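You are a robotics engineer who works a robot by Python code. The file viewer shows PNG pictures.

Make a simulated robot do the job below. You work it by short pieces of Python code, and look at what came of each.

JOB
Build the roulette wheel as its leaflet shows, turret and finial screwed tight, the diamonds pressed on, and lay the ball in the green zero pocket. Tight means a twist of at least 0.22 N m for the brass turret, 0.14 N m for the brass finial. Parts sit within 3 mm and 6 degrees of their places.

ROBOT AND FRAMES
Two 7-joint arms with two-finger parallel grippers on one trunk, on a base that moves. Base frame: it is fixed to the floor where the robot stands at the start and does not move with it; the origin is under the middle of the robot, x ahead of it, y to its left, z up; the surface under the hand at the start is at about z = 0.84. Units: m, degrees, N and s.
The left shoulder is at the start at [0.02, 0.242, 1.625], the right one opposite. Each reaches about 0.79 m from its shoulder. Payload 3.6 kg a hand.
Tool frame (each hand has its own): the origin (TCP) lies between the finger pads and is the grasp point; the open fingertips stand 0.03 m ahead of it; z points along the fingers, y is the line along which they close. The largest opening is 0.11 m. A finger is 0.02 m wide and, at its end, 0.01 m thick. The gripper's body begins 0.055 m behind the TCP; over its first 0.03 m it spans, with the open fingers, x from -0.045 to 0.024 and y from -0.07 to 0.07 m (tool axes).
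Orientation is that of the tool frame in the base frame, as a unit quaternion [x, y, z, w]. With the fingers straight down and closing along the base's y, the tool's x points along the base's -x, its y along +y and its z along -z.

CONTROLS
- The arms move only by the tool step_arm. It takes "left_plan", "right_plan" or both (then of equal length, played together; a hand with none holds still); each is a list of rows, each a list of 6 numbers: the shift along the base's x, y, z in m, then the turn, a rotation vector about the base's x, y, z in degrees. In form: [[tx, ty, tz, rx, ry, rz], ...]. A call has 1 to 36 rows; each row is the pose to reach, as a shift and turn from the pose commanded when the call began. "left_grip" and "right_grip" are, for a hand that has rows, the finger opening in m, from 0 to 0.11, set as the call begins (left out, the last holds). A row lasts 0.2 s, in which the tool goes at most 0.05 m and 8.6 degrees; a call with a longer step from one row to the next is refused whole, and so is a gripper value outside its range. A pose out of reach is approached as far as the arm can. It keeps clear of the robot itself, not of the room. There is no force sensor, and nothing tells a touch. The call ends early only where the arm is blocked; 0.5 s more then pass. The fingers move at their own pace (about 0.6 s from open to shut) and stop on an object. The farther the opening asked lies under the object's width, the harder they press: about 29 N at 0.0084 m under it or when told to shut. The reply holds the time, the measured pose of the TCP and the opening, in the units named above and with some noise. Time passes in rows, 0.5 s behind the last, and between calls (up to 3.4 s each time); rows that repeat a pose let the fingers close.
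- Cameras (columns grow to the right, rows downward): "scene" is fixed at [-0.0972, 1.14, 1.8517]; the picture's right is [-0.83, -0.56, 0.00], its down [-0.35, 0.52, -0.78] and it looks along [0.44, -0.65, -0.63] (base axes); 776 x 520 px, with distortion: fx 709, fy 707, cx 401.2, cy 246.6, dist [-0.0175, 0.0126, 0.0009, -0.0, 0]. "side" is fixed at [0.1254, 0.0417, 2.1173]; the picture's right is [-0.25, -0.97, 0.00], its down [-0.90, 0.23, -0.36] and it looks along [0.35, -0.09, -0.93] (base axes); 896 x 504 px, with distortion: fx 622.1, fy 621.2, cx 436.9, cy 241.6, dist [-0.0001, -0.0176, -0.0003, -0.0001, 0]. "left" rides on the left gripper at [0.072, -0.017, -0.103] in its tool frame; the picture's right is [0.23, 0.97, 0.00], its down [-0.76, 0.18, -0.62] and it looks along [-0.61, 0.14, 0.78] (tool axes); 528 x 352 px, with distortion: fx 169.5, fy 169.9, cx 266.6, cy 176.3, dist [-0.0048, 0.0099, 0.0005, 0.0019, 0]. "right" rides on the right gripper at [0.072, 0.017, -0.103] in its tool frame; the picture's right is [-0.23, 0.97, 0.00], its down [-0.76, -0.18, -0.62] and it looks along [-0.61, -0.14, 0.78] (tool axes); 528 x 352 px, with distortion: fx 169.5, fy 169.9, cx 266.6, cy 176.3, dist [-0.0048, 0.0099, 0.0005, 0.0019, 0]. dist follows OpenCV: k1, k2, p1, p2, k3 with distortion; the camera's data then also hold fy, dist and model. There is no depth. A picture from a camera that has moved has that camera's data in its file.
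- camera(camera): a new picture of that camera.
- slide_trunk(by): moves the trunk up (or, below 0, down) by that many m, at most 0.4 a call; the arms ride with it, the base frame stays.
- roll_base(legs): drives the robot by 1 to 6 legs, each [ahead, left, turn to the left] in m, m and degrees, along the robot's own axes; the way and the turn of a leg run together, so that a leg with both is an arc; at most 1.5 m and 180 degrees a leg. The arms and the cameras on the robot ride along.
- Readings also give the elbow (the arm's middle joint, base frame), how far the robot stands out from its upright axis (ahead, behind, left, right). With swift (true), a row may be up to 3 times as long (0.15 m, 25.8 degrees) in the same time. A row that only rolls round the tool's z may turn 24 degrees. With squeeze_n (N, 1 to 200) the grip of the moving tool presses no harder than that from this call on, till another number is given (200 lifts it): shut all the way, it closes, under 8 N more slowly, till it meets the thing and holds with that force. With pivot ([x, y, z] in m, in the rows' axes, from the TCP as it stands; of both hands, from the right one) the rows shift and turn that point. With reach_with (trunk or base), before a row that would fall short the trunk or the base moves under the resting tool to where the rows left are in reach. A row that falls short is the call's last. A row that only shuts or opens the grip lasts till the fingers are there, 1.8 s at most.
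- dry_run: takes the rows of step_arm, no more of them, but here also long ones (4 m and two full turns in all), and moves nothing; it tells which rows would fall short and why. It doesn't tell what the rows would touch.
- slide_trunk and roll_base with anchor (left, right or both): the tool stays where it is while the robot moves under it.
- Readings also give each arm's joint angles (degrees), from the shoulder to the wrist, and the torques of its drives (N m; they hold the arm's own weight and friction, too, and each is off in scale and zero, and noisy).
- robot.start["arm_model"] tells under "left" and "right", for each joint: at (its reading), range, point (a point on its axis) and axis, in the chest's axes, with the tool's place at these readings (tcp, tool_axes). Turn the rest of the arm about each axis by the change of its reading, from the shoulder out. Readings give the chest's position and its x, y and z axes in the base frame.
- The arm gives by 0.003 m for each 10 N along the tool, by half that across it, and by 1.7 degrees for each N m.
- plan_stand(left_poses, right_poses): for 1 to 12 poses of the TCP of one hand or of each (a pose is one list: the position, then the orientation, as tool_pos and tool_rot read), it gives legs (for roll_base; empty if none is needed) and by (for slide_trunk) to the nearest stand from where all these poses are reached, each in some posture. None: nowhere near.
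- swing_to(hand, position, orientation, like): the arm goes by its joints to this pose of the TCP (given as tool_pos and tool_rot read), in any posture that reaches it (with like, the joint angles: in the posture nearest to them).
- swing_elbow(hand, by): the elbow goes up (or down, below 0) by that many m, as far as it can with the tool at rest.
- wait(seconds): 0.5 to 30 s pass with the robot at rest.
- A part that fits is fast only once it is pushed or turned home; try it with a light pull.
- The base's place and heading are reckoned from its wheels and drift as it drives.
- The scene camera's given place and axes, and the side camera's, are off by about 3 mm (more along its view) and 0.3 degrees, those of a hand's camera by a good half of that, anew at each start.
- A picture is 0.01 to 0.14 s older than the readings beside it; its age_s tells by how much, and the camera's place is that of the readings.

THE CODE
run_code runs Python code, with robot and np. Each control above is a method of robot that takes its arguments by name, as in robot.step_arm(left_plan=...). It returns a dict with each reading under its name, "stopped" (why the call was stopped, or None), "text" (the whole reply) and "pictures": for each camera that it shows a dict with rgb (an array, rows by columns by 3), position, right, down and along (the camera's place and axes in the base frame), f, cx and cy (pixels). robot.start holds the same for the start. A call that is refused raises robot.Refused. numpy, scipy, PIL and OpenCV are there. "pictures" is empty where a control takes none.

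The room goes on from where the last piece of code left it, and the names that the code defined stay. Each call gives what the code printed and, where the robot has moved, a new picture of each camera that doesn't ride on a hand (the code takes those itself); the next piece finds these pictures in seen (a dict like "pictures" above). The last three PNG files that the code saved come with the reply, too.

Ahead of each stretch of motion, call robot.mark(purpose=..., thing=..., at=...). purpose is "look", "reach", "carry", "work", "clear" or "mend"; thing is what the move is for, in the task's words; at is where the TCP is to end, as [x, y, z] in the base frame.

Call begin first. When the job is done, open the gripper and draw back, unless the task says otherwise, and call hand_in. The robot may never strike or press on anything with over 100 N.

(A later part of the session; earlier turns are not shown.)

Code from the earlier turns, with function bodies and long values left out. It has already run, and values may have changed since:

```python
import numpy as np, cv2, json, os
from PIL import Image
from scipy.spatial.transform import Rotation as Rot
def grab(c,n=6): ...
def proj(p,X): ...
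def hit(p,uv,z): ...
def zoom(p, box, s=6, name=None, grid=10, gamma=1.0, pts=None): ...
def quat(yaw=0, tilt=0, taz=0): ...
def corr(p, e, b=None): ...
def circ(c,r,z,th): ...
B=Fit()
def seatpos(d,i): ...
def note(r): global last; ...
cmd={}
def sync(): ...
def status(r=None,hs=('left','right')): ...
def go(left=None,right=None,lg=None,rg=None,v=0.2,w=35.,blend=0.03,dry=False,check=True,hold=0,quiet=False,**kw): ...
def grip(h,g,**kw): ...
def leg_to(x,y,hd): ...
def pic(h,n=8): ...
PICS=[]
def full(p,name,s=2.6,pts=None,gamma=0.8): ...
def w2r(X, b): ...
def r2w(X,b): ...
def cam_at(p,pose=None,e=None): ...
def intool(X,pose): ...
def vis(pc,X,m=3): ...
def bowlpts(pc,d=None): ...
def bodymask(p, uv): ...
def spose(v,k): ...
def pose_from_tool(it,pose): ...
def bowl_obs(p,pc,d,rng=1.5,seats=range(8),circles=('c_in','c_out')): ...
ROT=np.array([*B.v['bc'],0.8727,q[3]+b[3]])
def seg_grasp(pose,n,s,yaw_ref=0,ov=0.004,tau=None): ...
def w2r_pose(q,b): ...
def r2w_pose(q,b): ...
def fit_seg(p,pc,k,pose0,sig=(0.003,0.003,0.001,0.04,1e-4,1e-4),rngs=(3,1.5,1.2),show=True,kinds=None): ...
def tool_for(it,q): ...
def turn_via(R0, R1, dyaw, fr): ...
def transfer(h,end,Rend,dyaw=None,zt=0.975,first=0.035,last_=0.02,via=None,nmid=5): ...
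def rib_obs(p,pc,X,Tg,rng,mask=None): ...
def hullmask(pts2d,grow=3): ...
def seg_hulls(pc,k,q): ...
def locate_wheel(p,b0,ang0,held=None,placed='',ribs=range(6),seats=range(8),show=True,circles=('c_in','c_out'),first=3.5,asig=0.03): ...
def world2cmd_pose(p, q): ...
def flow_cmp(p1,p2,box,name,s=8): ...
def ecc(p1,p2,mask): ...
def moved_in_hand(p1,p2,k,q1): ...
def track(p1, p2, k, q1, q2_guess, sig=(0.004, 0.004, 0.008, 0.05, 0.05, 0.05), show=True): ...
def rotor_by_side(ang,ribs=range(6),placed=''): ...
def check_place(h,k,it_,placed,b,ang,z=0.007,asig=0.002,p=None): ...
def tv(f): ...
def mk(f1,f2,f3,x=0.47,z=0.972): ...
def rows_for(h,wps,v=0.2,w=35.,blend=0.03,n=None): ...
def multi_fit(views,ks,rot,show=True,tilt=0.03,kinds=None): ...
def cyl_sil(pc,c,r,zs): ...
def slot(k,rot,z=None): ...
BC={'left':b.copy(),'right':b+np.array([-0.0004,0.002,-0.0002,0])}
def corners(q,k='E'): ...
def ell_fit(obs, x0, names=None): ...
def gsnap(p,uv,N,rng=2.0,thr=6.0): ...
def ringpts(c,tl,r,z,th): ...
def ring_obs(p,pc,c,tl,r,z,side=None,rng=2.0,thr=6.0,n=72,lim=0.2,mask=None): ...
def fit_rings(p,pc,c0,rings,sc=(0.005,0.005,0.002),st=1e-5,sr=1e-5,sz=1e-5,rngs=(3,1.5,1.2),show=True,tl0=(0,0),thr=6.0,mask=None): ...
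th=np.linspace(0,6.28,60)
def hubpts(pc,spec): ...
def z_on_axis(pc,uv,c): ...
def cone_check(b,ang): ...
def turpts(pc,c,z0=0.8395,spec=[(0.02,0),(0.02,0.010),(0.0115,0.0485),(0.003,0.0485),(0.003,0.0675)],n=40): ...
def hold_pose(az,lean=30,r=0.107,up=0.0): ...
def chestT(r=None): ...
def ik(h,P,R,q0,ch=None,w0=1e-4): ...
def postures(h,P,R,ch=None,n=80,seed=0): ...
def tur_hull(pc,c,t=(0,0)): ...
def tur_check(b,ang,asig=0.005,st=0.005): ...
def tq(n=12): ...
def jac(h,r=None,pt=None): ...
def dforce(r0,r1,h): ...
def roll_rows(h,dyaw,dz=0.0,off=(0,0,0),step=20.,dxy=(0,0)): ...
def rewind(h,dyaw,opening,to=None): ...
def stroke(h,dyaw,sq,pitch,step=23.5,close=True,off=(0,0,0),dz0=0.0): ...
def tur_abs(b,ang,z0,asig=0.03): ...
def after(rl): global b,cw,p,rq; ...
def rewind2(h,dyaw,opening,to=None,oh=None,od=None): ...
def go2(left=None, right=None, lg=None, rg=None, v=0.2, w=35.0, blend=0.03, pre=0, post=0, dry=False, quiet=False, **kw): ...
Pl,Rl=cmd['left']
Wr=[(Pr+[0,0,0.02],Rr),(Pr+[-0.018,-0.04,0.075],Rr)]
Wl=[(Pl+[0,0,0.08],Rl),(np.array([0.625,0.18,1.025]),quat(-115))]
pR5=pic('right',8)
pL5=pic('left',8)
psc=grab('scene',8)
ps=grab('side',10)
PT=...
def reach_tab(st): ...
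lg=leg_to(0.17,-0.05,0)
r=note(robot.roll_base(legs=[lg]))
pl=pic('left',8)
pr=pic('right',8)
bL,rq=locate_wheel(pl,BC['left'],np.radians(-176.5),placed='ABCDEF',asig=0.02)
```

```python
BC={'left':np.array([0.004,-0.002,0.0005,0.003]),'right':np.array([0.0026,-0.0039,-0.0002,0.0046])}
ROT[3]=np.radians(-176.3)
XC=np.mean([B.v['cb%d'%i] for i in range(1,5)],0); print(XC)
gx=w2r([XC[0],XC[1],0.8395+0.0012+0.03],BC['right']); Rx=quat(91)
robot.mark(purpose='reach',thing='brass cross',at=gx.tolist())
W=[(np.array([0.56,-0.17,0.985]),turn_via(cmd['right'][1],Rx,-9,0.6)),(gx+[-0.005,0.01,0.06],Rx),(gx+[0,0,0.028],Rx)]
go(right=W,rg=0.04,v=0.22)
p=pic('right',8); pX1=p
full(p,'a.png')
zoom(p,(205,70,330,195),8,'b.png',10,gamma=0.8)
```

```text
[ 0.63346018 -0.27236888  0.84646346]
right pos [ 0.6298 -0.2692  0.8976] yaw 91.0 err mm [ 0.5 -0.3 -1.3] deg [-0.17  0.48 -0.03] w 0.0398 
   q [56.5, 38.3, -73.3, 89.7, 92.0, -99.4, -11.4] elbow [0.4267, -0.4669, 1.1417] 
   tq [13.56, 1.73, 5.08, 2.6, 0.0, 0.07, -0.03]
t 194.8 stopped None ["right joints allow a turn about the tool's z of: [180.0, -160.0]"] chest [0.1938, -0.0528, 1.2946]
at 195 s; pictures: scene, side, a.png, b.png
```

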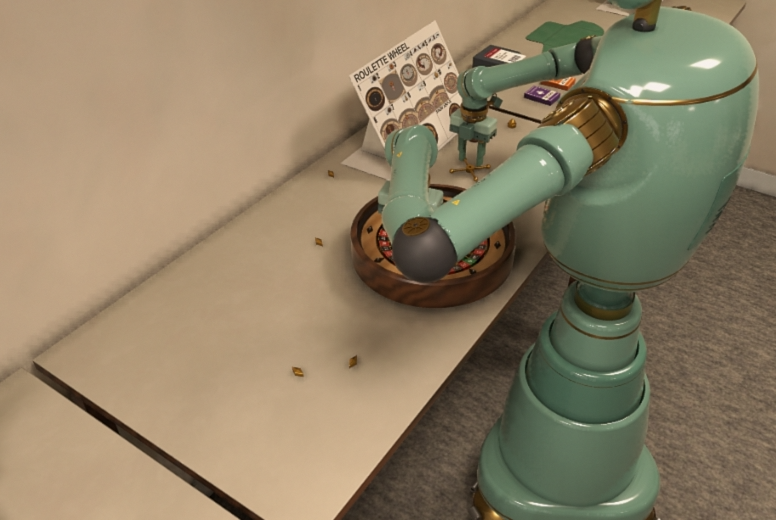

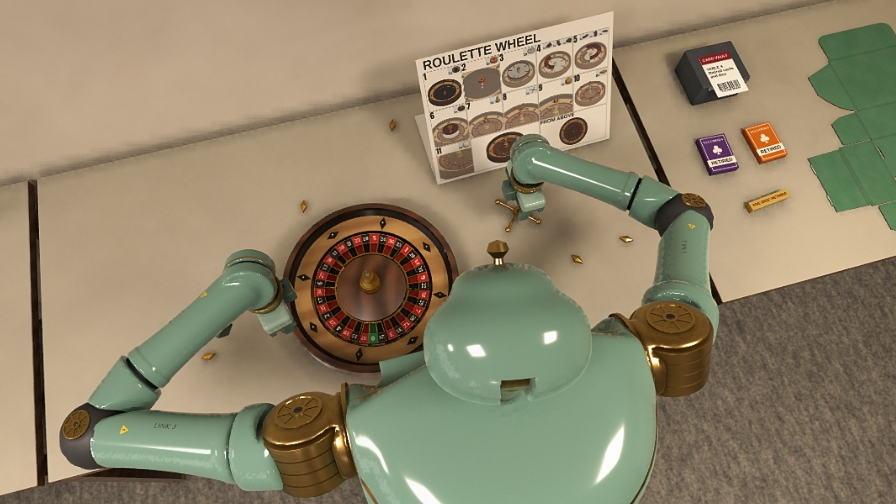

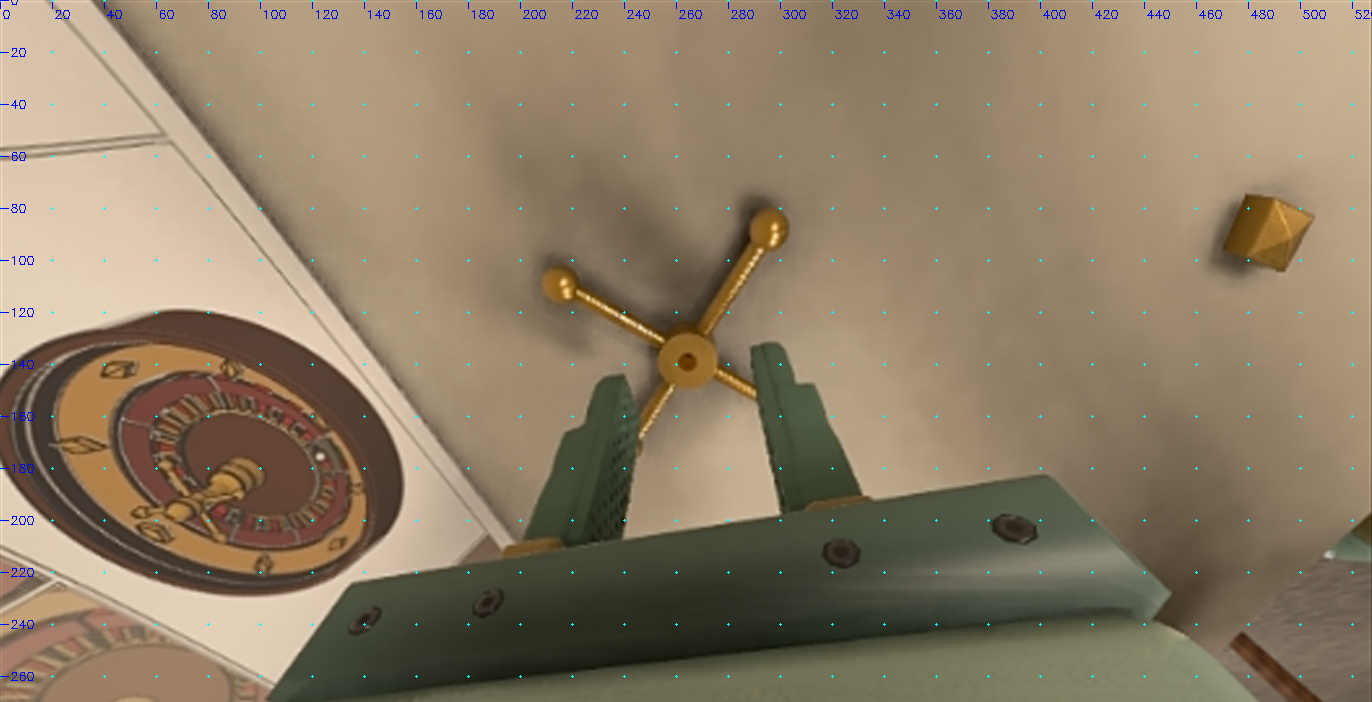

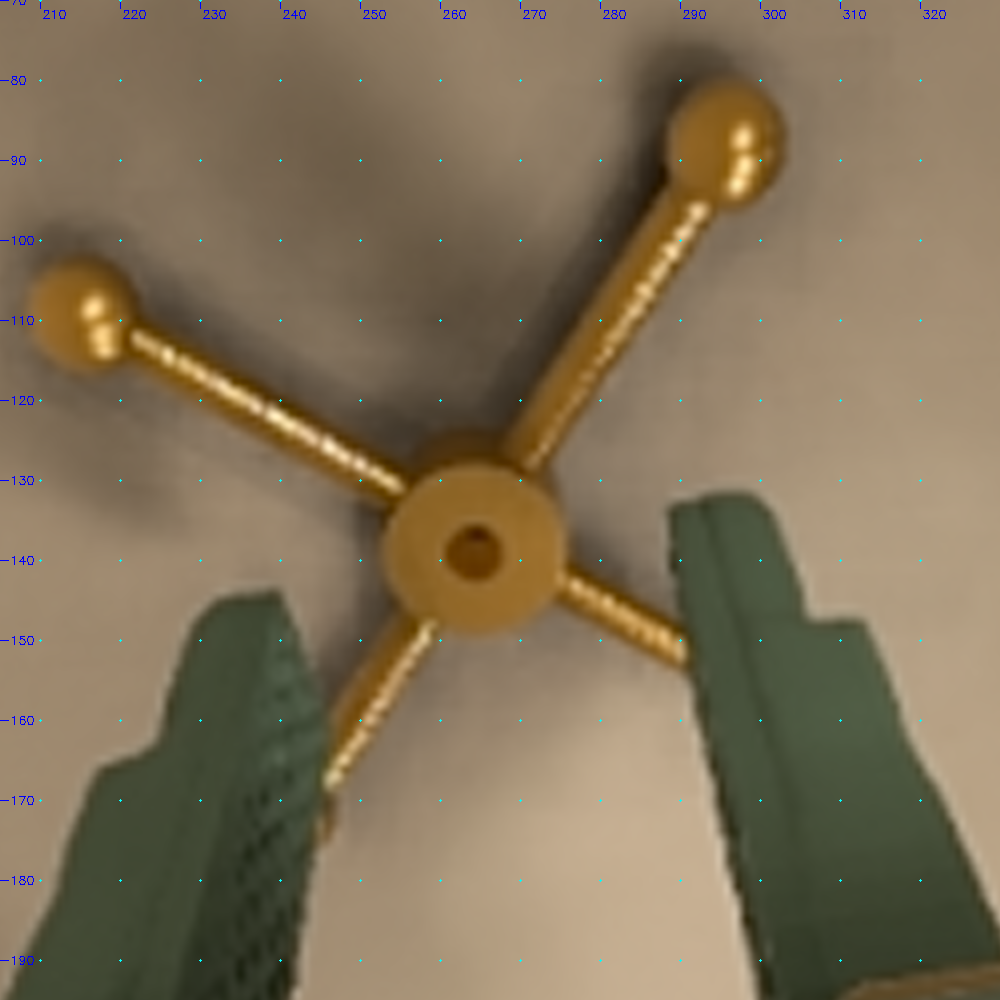

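```python
pc=cam_at(pX1); zt=0.8395+0.0013
b1=hit(pc,(295.8,88.3),zt+0.0062); b2=hit(pc,(215.3,109.4),zt+0.0062); print(b1,b2,np.linalg.norm(b1-b2)/2**.5)
m=(b1+b2)/2; d=(b2-b1)/2; cc=m+np.array([-d[1],d[0],0])*np.sign(np.cross(d,gx-m)[2]); print('centre by balls',cc,np.degrees(np.arctan2(*(b1-cc)[1::-1])),np.degrees(np.arctan2(*(b2-cc)[1::-1])))
print('hub top z on that axis',z_on_axis(pc,(264.2,139),cc) if True else '')
XR={'o':(0.0115,0,None),'i':(0.0035,0,None),'ob':(0.0115,-0.011,'near')}
F=fit_rings(pX1,pc,hit(pc,(264.2,139),zt+0.012),{k:XR[k] for k in 'oi'},sc=(0.002,0.002,0.0002),sr=0.001,rngs=(2,1.2,1))
zoom(pX1,(0,110,170,240),7,'a.png',0,gamma=0.9)
zoom(pX1,(460,60,520,120),14,'b.png',10,gamma=0.8)
```

```text
[ 0.59659625 -0.30571532  0.847     ] [ 0.66740913 -0.30398414  0.847     ] 0.05008723173540047
centre by balls [ 0.6311371  -0.26944329  0.847     ] -133.599552001919 -43.59955200191904
hub top z on that axis (np.float64(0.8515), np.float64(0.09))
{'c': [0.6309, -0.2698, 0.8528], 't': [0.0, -0.0], 'o': [0.0109, 0.0], 'i': [0.0035, -0.0]} sd [0.05 0.11 0.2 ] rms 0.46 [70, 72]
at 195 s; pictures: a.png, b.png
```

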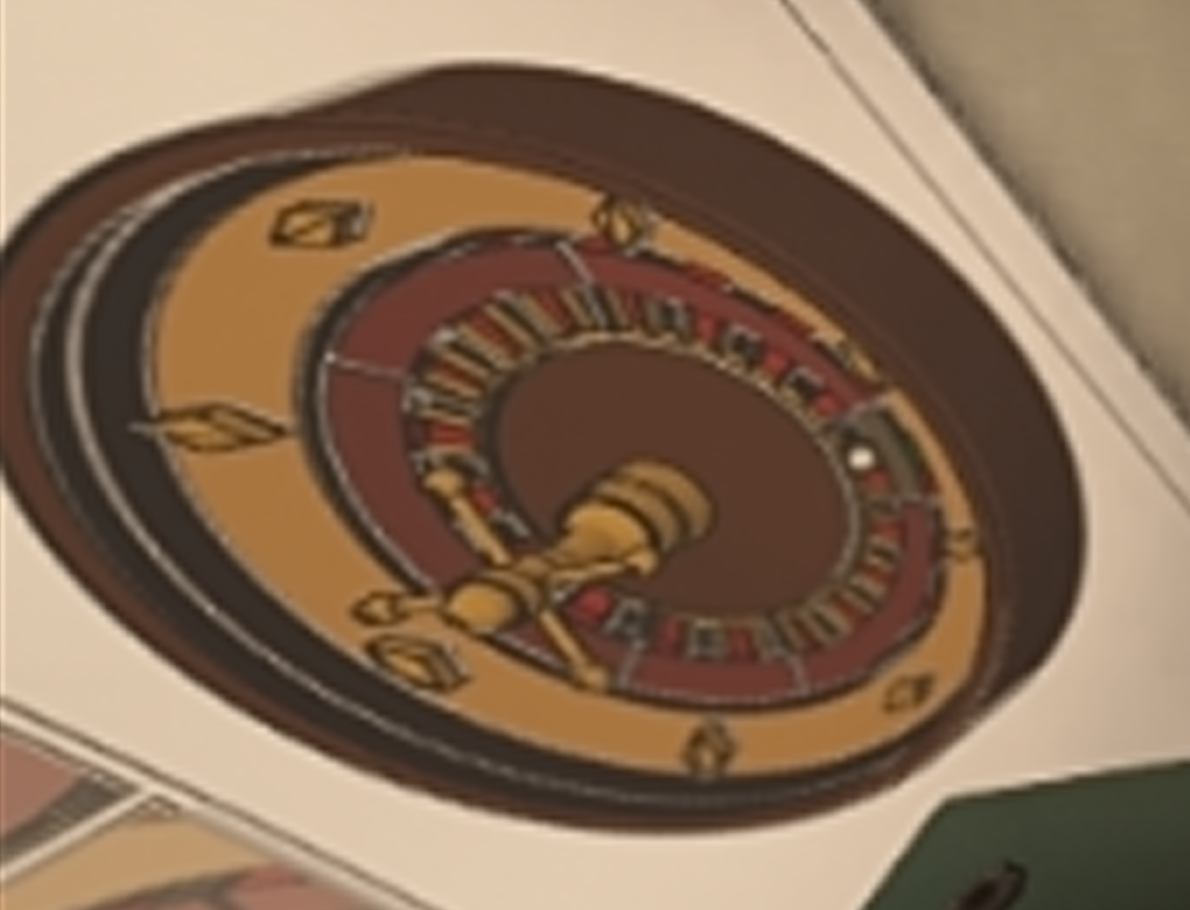

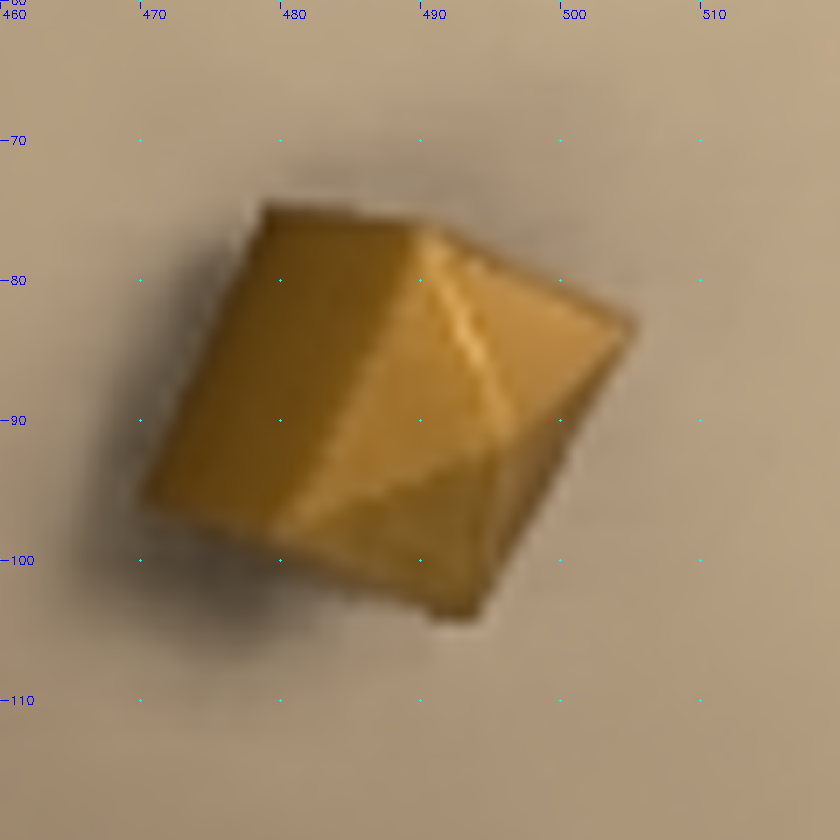

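```python
XR={'o':(0.0109,0,None),'i':(0.0035,0,None)}
gx=np.array([0.6312,-0.2697,0.8718]); Rx=Rot.from_rotvec(np.radians([0.1,-0.3,0]))*quat(91.4)
go(right=[(gx,Rx)],v=0.05)
grip('right',0.0,squeeze_n=20)
p=pic('right',8); pX2=p; pc=cam_at(p)
F=fit_rings(p,pc,np.array([0.631,-0.2697,0.8518]),XR,sc=(0.002,0.002,0.001),sr=0.00005,rngs=(2.5,1.2,1))
print('in tool',intool(F.v['c'],p['cmd'])*1000)
zoom(p,(190,70,340,200),7,'b.png',10,gamma=0.8,pts=np.vstack([e[2] for e in F.E]))
```

```text
right pos [ 0.631  -0.2711  0.8711] yaw 91.5 err mm [-0.2 -1.4 -0.7] deg [0.06 0.14 0.06] w 0.0398 
   q [53.8, 36.9, -73.2, 86.2, 87.8, -94.9, -15.5] elbow [0.4219, -0.4607, 1.1274] 
   tq [13.58, 1.69, 5.04, 2.91, 0.01, 0.09, -0.02]
t 196.3 stopped None ["right joints allow a turn about the tool's z of: [180.0, -150.0]"] chest [0.1936, -0.053, 1.2946]
right pos [ 0.6309 -0.2692  0.8712] yaw 91.5 err mm [-0.3  0.5 -0.6] deg [0.06 0.14 0.06] w 0.0272 
   q [53.9, 37.0, -73.1, 86.2, 87.9, -95.0, -15.5] elbow [0.4219, -0.4607, 1.1274] 
   tq [12.81, 1.95, 4.73, 2.38, 0.05, -0.06, -0.02]
t 197.1 stopped None ["right joints allow a turn about the tool's z of: [180.0, -150.0]"] chest [0.1938, -0.0529, 1.2946]
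{'c': [0.6312, -0.2694, 0.8517], 't': [0.0, -0.0], 'o': [0.0109, -0.0], 'i': [0.0035, 0.0]} sd [0.09 0.35 0.59] rms 0.47 [43, 72]
in tool [-0.27784277  0.10446966 20.10350817]
at 197 s; pictures: scene, side, b.png
```

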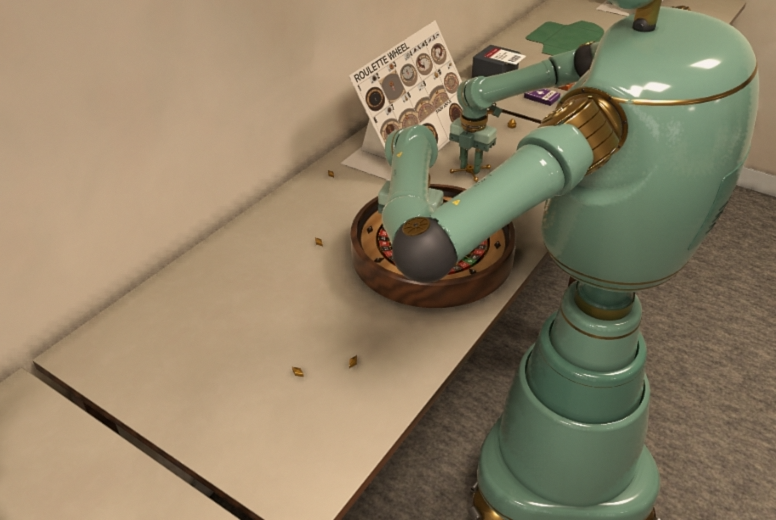

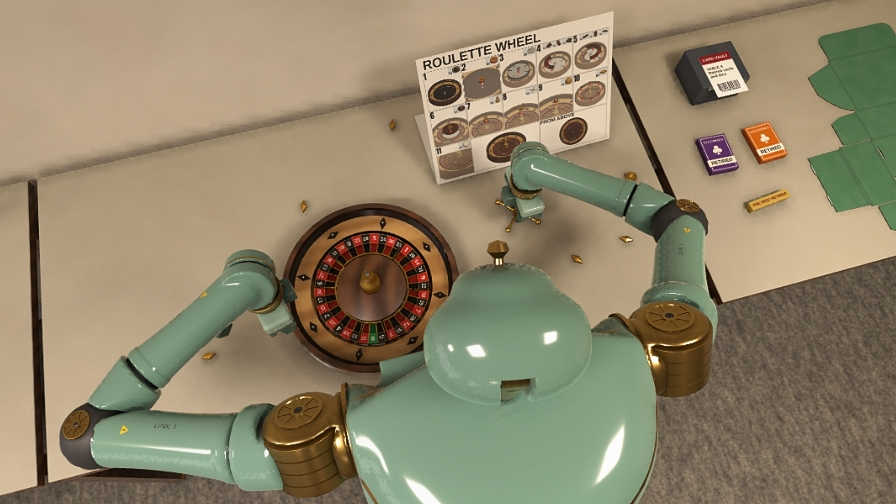

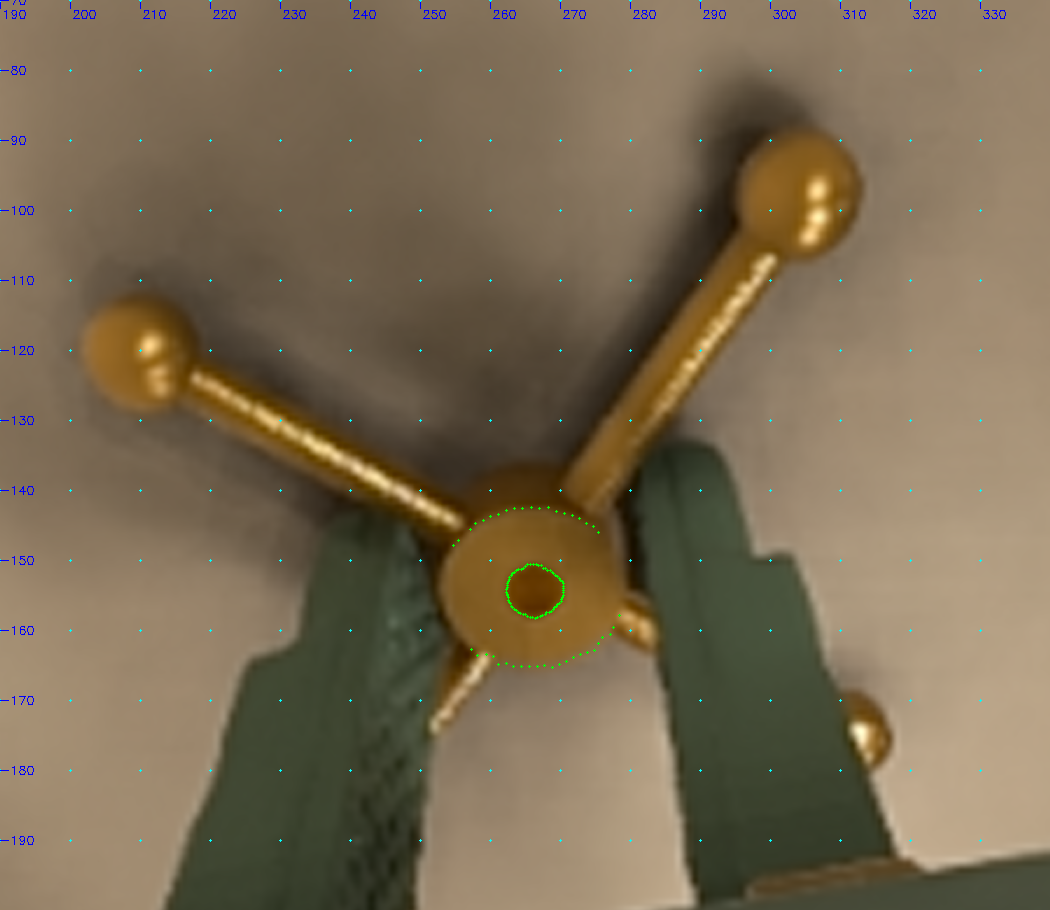

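```python
itX=np.array([-0.0002,0.0001,0.0317])   # centre of the hub's underside
ZTB=0.9136; ZH=ZTB+0.0494; ZS=ZTB+0.068
Rx2=quat(113)
tg=w2r([ROT[0],ROT[1],ZS+0.006],BC['right'])-Rx2.apply(itX); print(tg)
robot.mark(purpose='carry',thing='brass cross',at=(tg-[0,0,0.0245]).tolist())
W=transfer('right',tg,Rx2,zt=1.04,first=0.05,last_=0.012)
W=[W[0],(np.array([0.622,-0.22,1.0]),W[2][1]),(np.array([0.57,-0.04,1.04]),W[4][1]),(tg+[0,0,0.02],Rx2),(tg,Rx2)]
go(right=W,v=0.2,blend=0.015)
p=pic('right',8); pX3=p; pc=cam_at(p)
def x_hull(p):
    pc=cam_at(p); P,R=p['cmd']; H=[]
    for a in(45,135,225,315):
        u=np.array([np.cos(np.radians(a)),np.sin(np.radians(a)),0]); c=np.array([0,0,0.026])
        H.append(proj(pc,P+R.apply(np.vstack([c+u*0.05+0.008*np.c_[np.cos(th),np.sin(th),0*th],c+0.008*np.c_[np.cos(th),np.sin(th),0*th]]))))
    return H
bR,rq=locate_wheel(p,BC['right'],ROT[3],held=x_hull(p),placed='ABCDEF',asig=0.01)
full(p,'a.png')
zoom(p,(230,100,300,175),12,'b.png',10,gamma=0.8,pts=np.vstack([proj(p['cam'],circ(rq,r,z,th)) for r,z in[(0.011,ZH),(0.0188,ZTB),(0.0212,0.913)]]))
```

```text
[0.5289248  0.08338374 1.0195    ]
right pos [0.5283 0.082  1.0192] yaw 113.0 err mm [-0.6 -1.4 -0.3] deg [-0.03  0.16  0.  ] w 0.027 
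   q [75.1, -11.5, -85.5, 79.2, 109.0, -115.9, 14.8] elbow [0.4977, -0.2043, 1.1954] 
   tq [13.98, -3.7, 5.77, 1.91, 0.12, -0.05, -0.07]
t 200.5 stopped None ["right joints allow a turn about the tool's z of: [180.0, -190.0]"] chest [0.1937, -0.0535, 1.2936]
b mm [ 3.24 -2.96  0.36  0.4 ] sd [0.38 0.31 0.11 1.1 ] tilt [-0.06  0.16] rotor -176.45+-0.17 rc [0.34 0.21 0.03] rms 0.60 [73, 68, 54] rib 0
    A off mm [ 0.84  0.77 -0.04] deg 0.03 7
    B off mm [ 0.3  -0.06 -0.01] deg 0.07 10
    C off mm [ 0.   -0.21 -0.11] deg -0.05 19
    D off mm [0.32 0.94 0.33] deg -0.04 62
    E off mm [0.16 0.29 0.17] deg -0.19 33
    F off mm [-0.26 -0.88 -0.31] deg -0.16 56
at 200 s; pictures: scene, side, a.png, b.png
```

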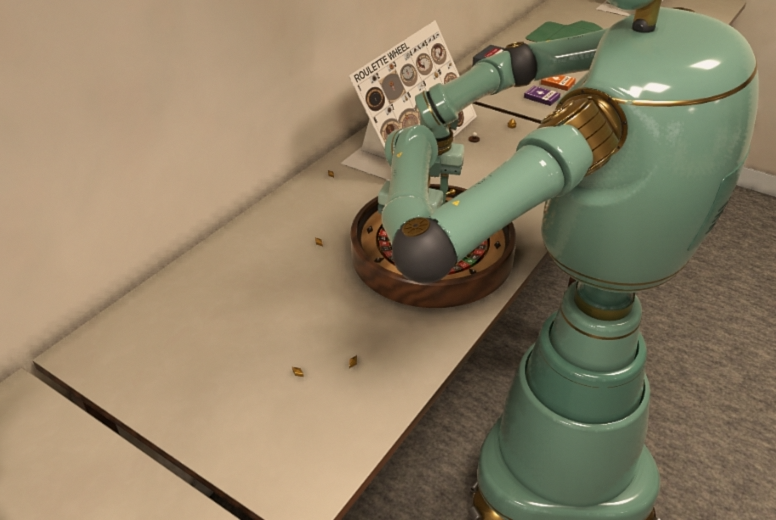

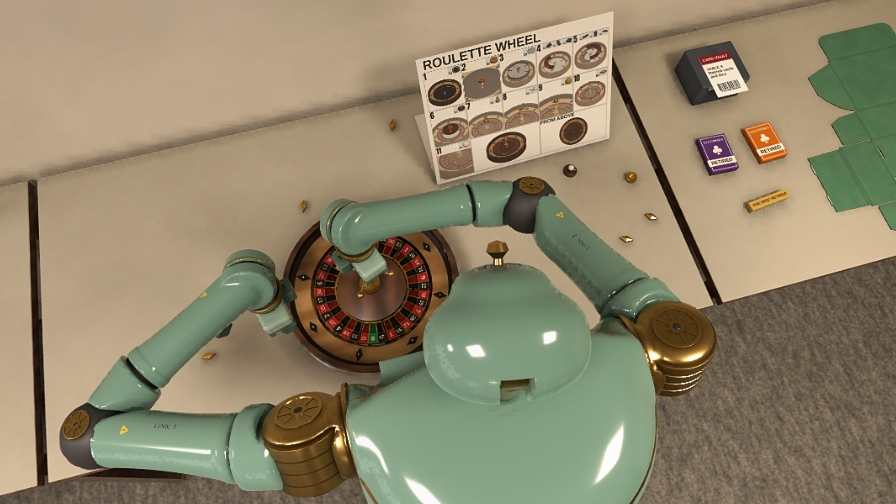

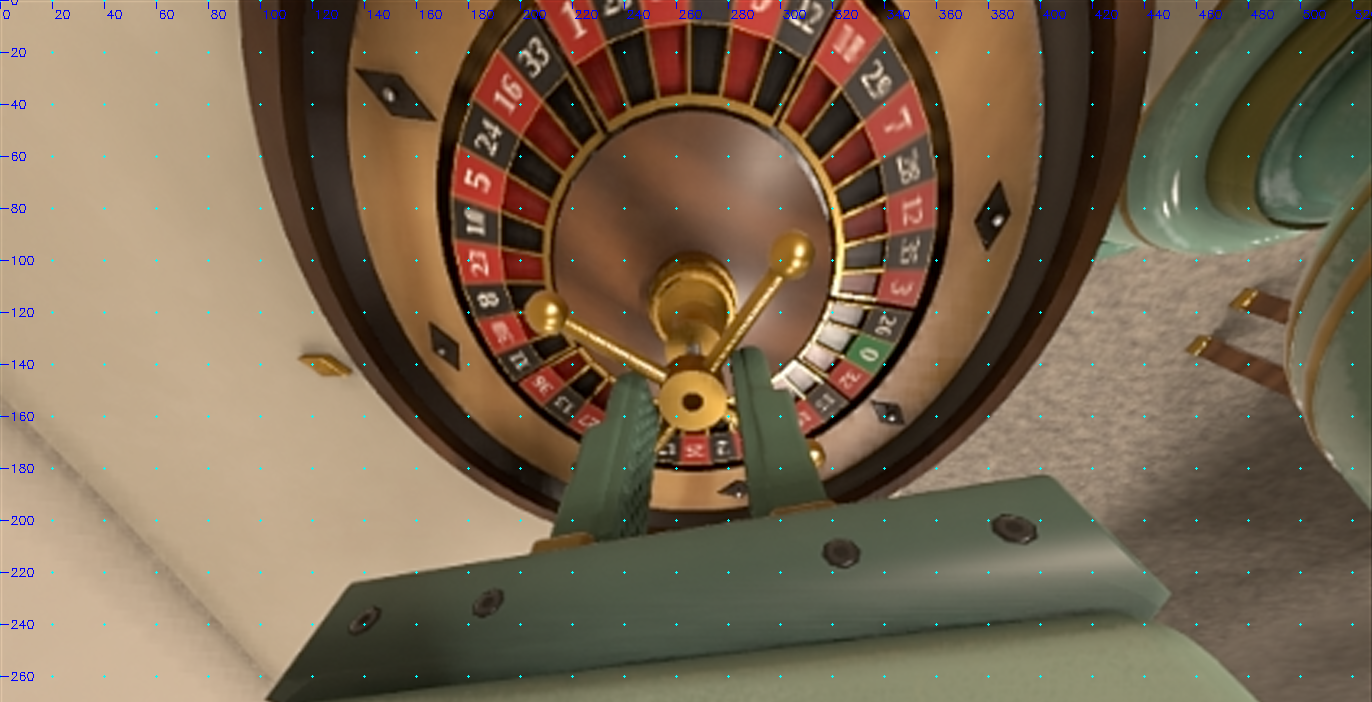

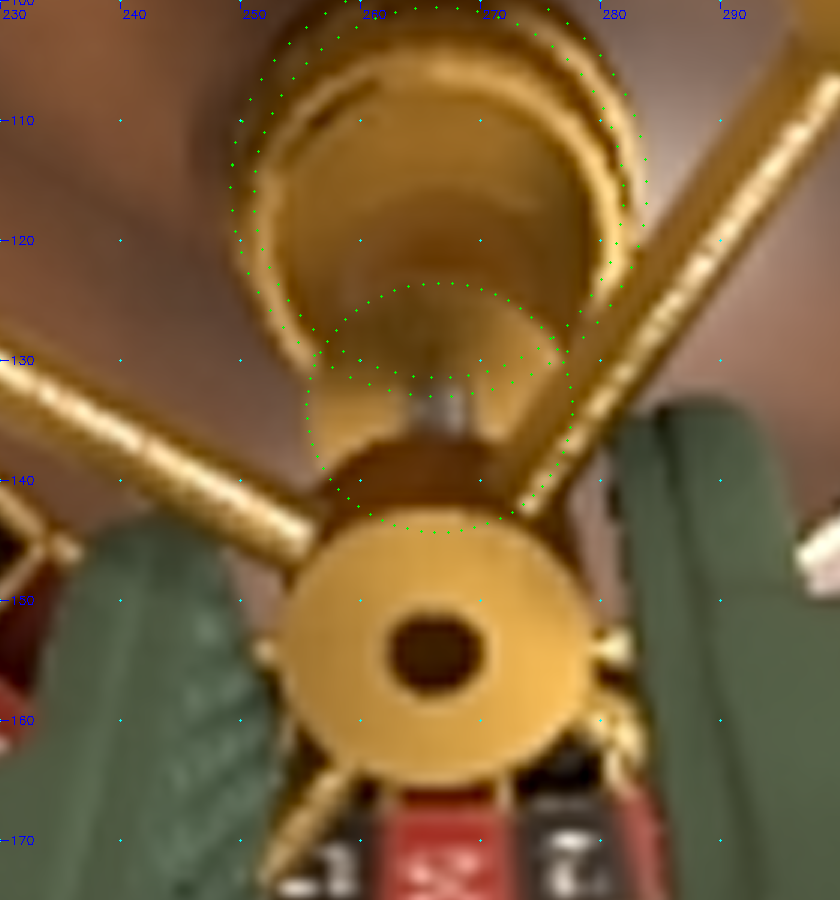

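```python
def held_world(p,it): return r2w(p['cmd'][0]+Rot.from_rotvec([*p['t2'],0]).apply(p['cmd'][1].apply(it)),p['b'])
cw=held_world(pX3,itX); print('cross - rotor axis',((cw-rq[:3])*1000).round(2),cw)
mk=hullmask(x_hull(pX3)+[proj(cam_at(pX3),np.vstack([ringpts(pX3['cmd'][0]+pX3['cmd'][1].apply(itX),[0,0],0.0115,z,th) for z in(0,0.012)]))],1)
F=fit_rings(pX3,pX3['cam'],np.array([rq[0],rq[1],ZH]),{'h':(0.011,0,None)},sc=(0.001,0.001,0.0002),sr=0.0001,rngs=(1.2,1.0),thr=5,mask=mk)
print('cross - head',((cw-F.v['c'])*1000).round(2))
axw=(rq[:2]+F.v['c'][:2])/2; d=axw-cw[:2]; print(d*1000)
P0=cmd['right'][0]
r0=dict(last); rfreeR=dict(last)
r1=go(right=[(P0+[d[0],d[1],-0.002],Rx2),(P0+[d[0],d[1],-0.0105],Rx2)],v=0.025,blend=0.001)
print(dforce(r0,r1,'right'))
p=pic('right',8); pX4=p
bR,rq=locate_wheel(p,bR,rq[3],held=x_hull(p),placed='ABCDEF',asig=0.01,show=False); cw=held_world(p,itX); print(bR*1000,'cross - rotor axis',((cw-rq[:3])*1000).round(2),cw)
Image.fromarray(np.hstack([zoom(pX3,(195,85,325,185),5.5,gamma=0.8),zoom(p,(195,85,325,185),5.5,gamma=0.8)])).save('a.png')
```

```text
cross - rotor axis [  0.22   0.72 115.43] [0.53190267 0.08052986 0.98815951]
{'c': [0.5311, 0.0792, 0.963], 't': [0.0, -0.0], 'h': [0.011, -0.0]} sd [0.18 0.19 0.2 ] rms 1.13 [18]
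cross - head [ 0.79  1.37 25.16]
[-0.50538366 -1.04335349]
right pos [0.5283 0.0834 1.0071] yaw 113.0 err mm [-0.1  1.1 -1.9] deg [-0.03  0.16  0.  ] w 0.027 
   q [73.7, -11.3, -86.0, 78.7, 107.2, -114.9, 13.7] elbow [0.4946, -0.2039, 1.1902] 
   tq [14.39, -4.02, 5.28, 2.21, 0.12, -0.07, 0.0]
t 201.7 stopped None ["right joints allow a turn about the tool's z of: [180.0, -190.0]"] chest [0.1938, -0.0534, 1.2935]
[-0.2 -0.2 -0.2]
[ 4.27459795 -2.94614205 -0.3473182   0.20135955] cross - rotor axis [  0.68  -0.27 104.21] [0.53239985 0.07948301 0.97695338]
at 202 s; pictures: scene, side, a.png
```

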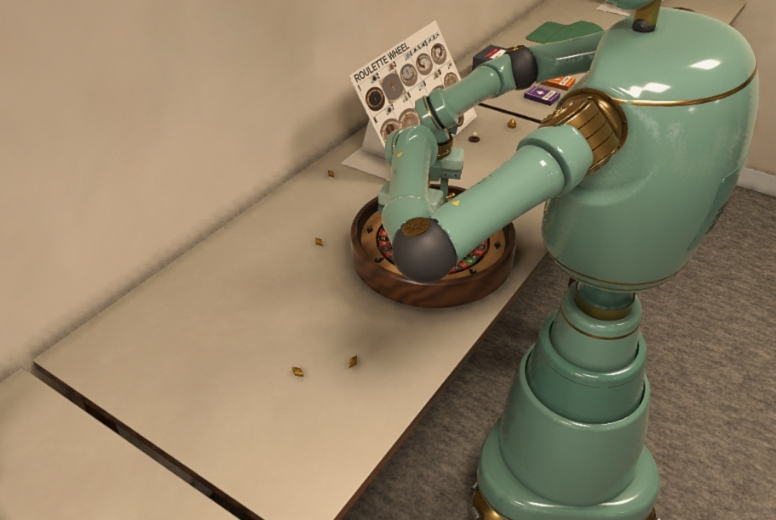

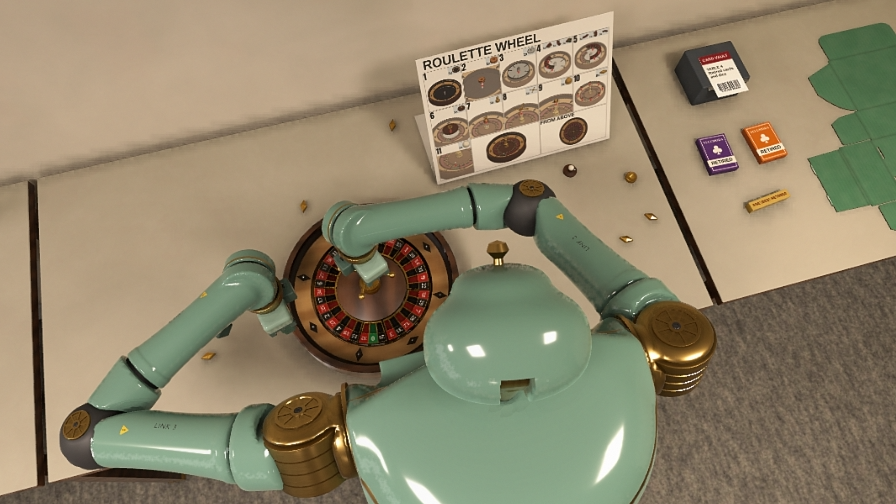

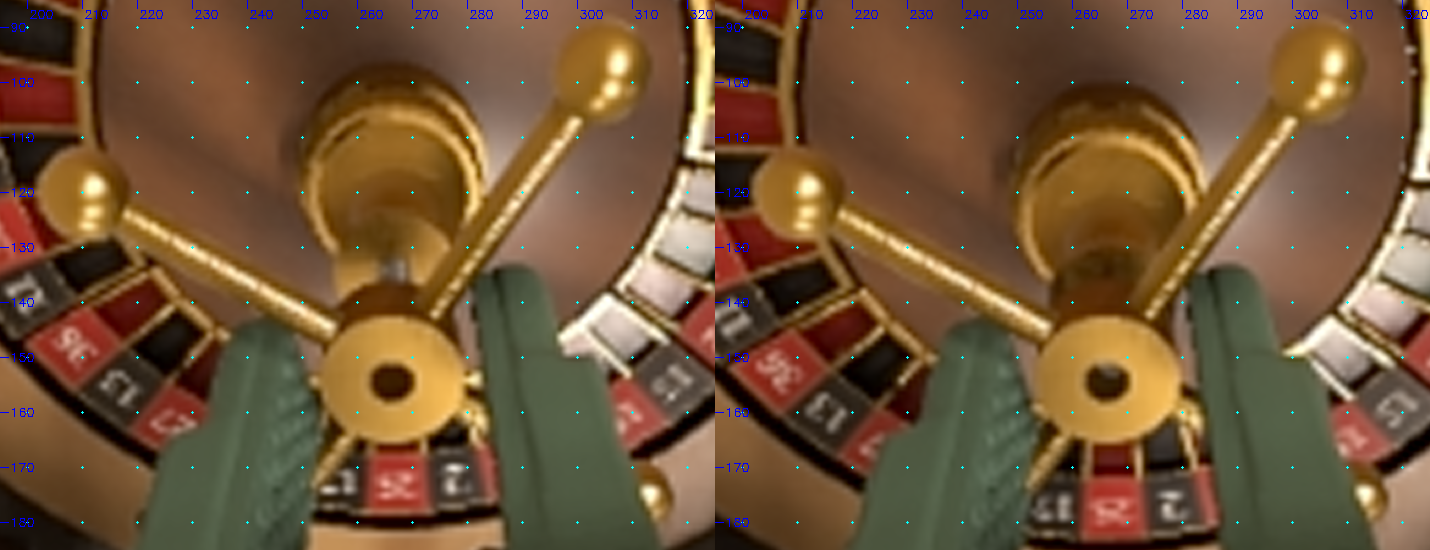

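```python
P0=cmd['right'][0]
r1=go(right=[(P0+[-0.0004,0.0001,ZH-cw[2]-0.0004],Rx2)],v=0.035)
print(dforce(rfreeR,r1,'right'))
p=pic('right',8); pX5=p
bR,rq=locate_wheel(p,bR,rq[3],held=x_hull(p),placed='ABCDEF',asig=0.01,show=False); cw=held_world(p,itX); print(bR*1000,'cross - rotor axis',((cw-rq[:3])*1000).round(2),cw)
assert cw[2]<ZH+0.002
robot.mark(purpose='clear',thing='brass cross',at=cmd['right'][0].tolist())
grip('right',0.04)
p=pic('right',8); pX6=p
bR,rq=locate_wheel(p,bR,rq[3],held=x_hull(p),placed='ABCDEF',asig=0.01,show=False); print(bR*1000,np.degrees(rq[3]))
F=fit_rings(p,p['cam'],np.array([rq[0],rq[1],ZH+0.0116]),{'o':XR['o']},sc=(0.0005,0.0005,0.002),sr=0.00003,rngs=(2,1.2,1))
Image.fromarray(np.hstack([zoom(pX5,(195,85,325,185),5.5,gamma=0.8),zoom(p,(195,85,325,185),5.5,gamma=0.8)])).save('a.png')
zoom(p,(245,130,290,175),18,'b.png',5,gamma=1.0)
```

```text
right pos [0.5278 0.0821 0.9956] yaw 113.0 err mm [-0.2 -0.3  1. ] deg [-0.03  0.16  0.  ] w 0.027 
   q [72.1, -11.3, -86.6, 78.0, 105.1, -113.7, 12.6] elbow [0.4922, -0.2052, 1.182] 
   tq [12.42, -4.47, 4.96, 1.46, -0.23, 0.13, -0.04]
t 202.7 stopped None ["right joints allow a turn about the tool's z of: [180.0, -190.0]"] chest [0.1935, -0.0536, 1.2936]
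[ 1.4  2.8 -5. ]
[ 3.51308721 -3.12759766  1.46054542  0.03001254] cross - rotor axis [-0.41 -0.33 91.44] [0.53126262 0.07940288 0.96440765]
right pos [0.5275 0.0817 0.995 ] yaw 113.0 err mm [-0.5 -0.7  0.4] deg [-0.03  0.16  0.  ] w 0.0402 
   q [72.0, -11.2, -86.7, 78.2, 104.9, -113.6, 12.6] elbow [0.4954, -0.2024, 1.1819] 
   tq [13.17, -4.37, 5.19, 2.19, 0.11, 0.0, -0.04]
t 203.3 stopped None ["right joints allow a turn about the tool's z of: [180.0, -190.0]"] chest [0.1938, -0.0534, 1.2935]
[ 3.42073512 -3.19471627 -0.13408025 -0.25029628] -176.46623657109956
{'c': [0.5314, 0.0793, 0.9767], 't': [0.0, 0.0], 'o': [0.0109, 0.0]} sd [0.07 0.26 0.44] rms 0.68 [66]
at 203 s; pictures: scene, side, a.png, b.png
```

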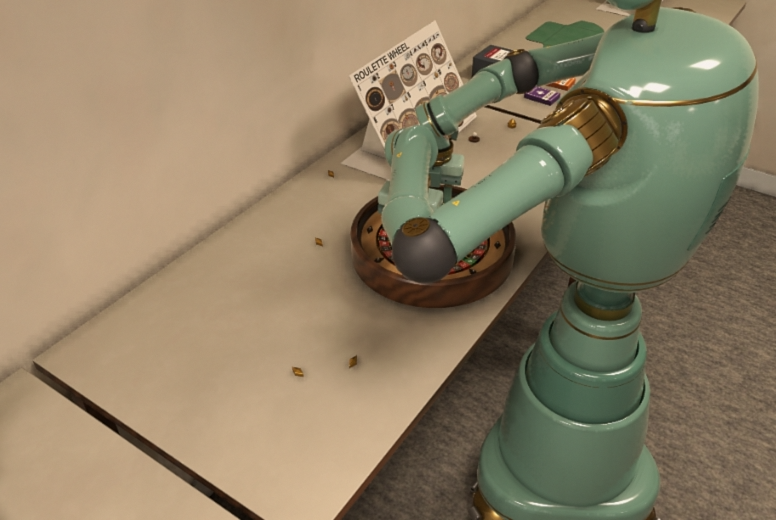

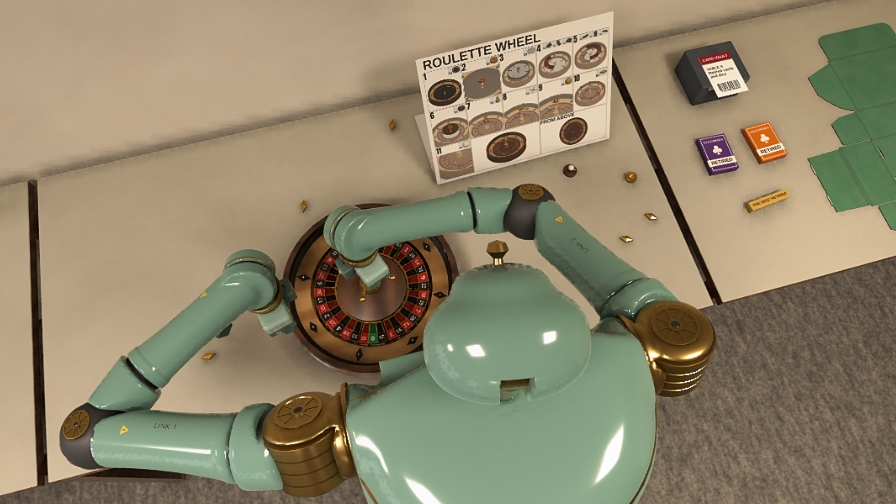

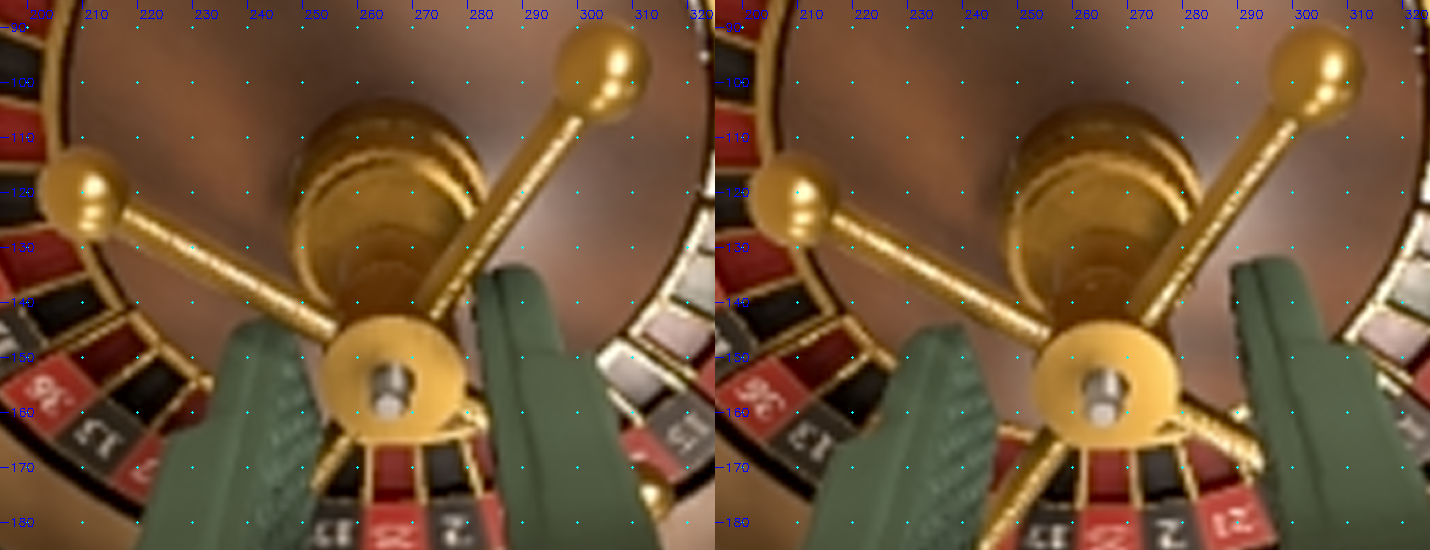

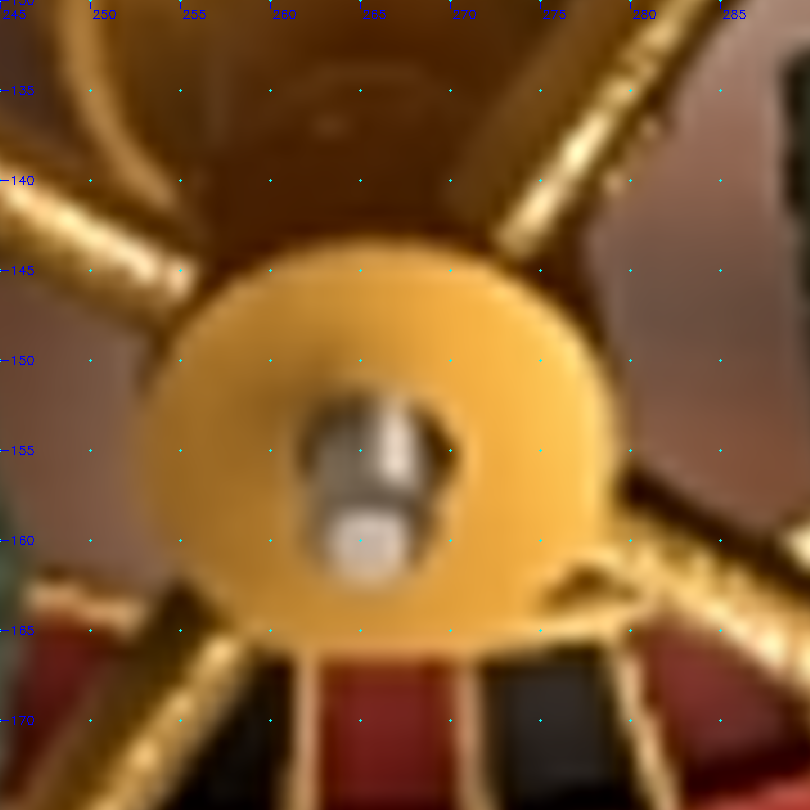

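```python
ZX=0.9765
print(z_on_axis(pX6['cam'],(265.4,160.2),F.v['c']))
ps=grab('side',10); psc=grab('scene',10); pcs=corr(ps,B.v['side']); pcc=corr(psc,B.v['scene'])
def find_views(X,tmin=0,n=6,maxd=9):
    cands=[]
    for i,p in enumerate(PICS):
        pc=cam_at(p); uv=proj(pc,np.array([X]))[0]; d=np.linalg.norm(X-pc['position'])
        if p['t']>=tmin and d<maxd and vis(pc,np.array([X]),8)[0] and bodymask(p,uv[None])[0]: cands.append((round(float(d),3),i,p['name'],uv.round(0).tolist(),p['t']))
    cands.sort(); out=[]
    for c in cands:
        if all(abs(c[3][0]-o[3][0])+abs(c[3][1]-o[3][1])>25 for o in out): out.append(c)
    return out[:n]
V=find_views(np.array([0.649,-0.548,0.85])); print(V)
ims=[zoom(ps,(615,162,645,192),16,grid=5,gamma=0.8),zoom(psc,(497,109,527,139),16,grid=5,gamma=0.8)]+[zoom(PICS[i],(uv[0]-20,uv[1]-20,uv[0]+20,uv[1]+20),12,grid=5,gamma=0.8) for d,i,nm,uv,t in V[:4]]
while len(ims)<6: ims.append(ims[0]*0)
Image.fromarray(np.vstack([np.hstack(ims[:3]),np.hstack(ims[3:6])])).save('a.png')
```

```text
(np.float64(0.9833), np.float64(0.58))
[(0.466, 5, 'right', [128.0, 197.0], 26.7)]
at 203 s; pictures: a.png
```

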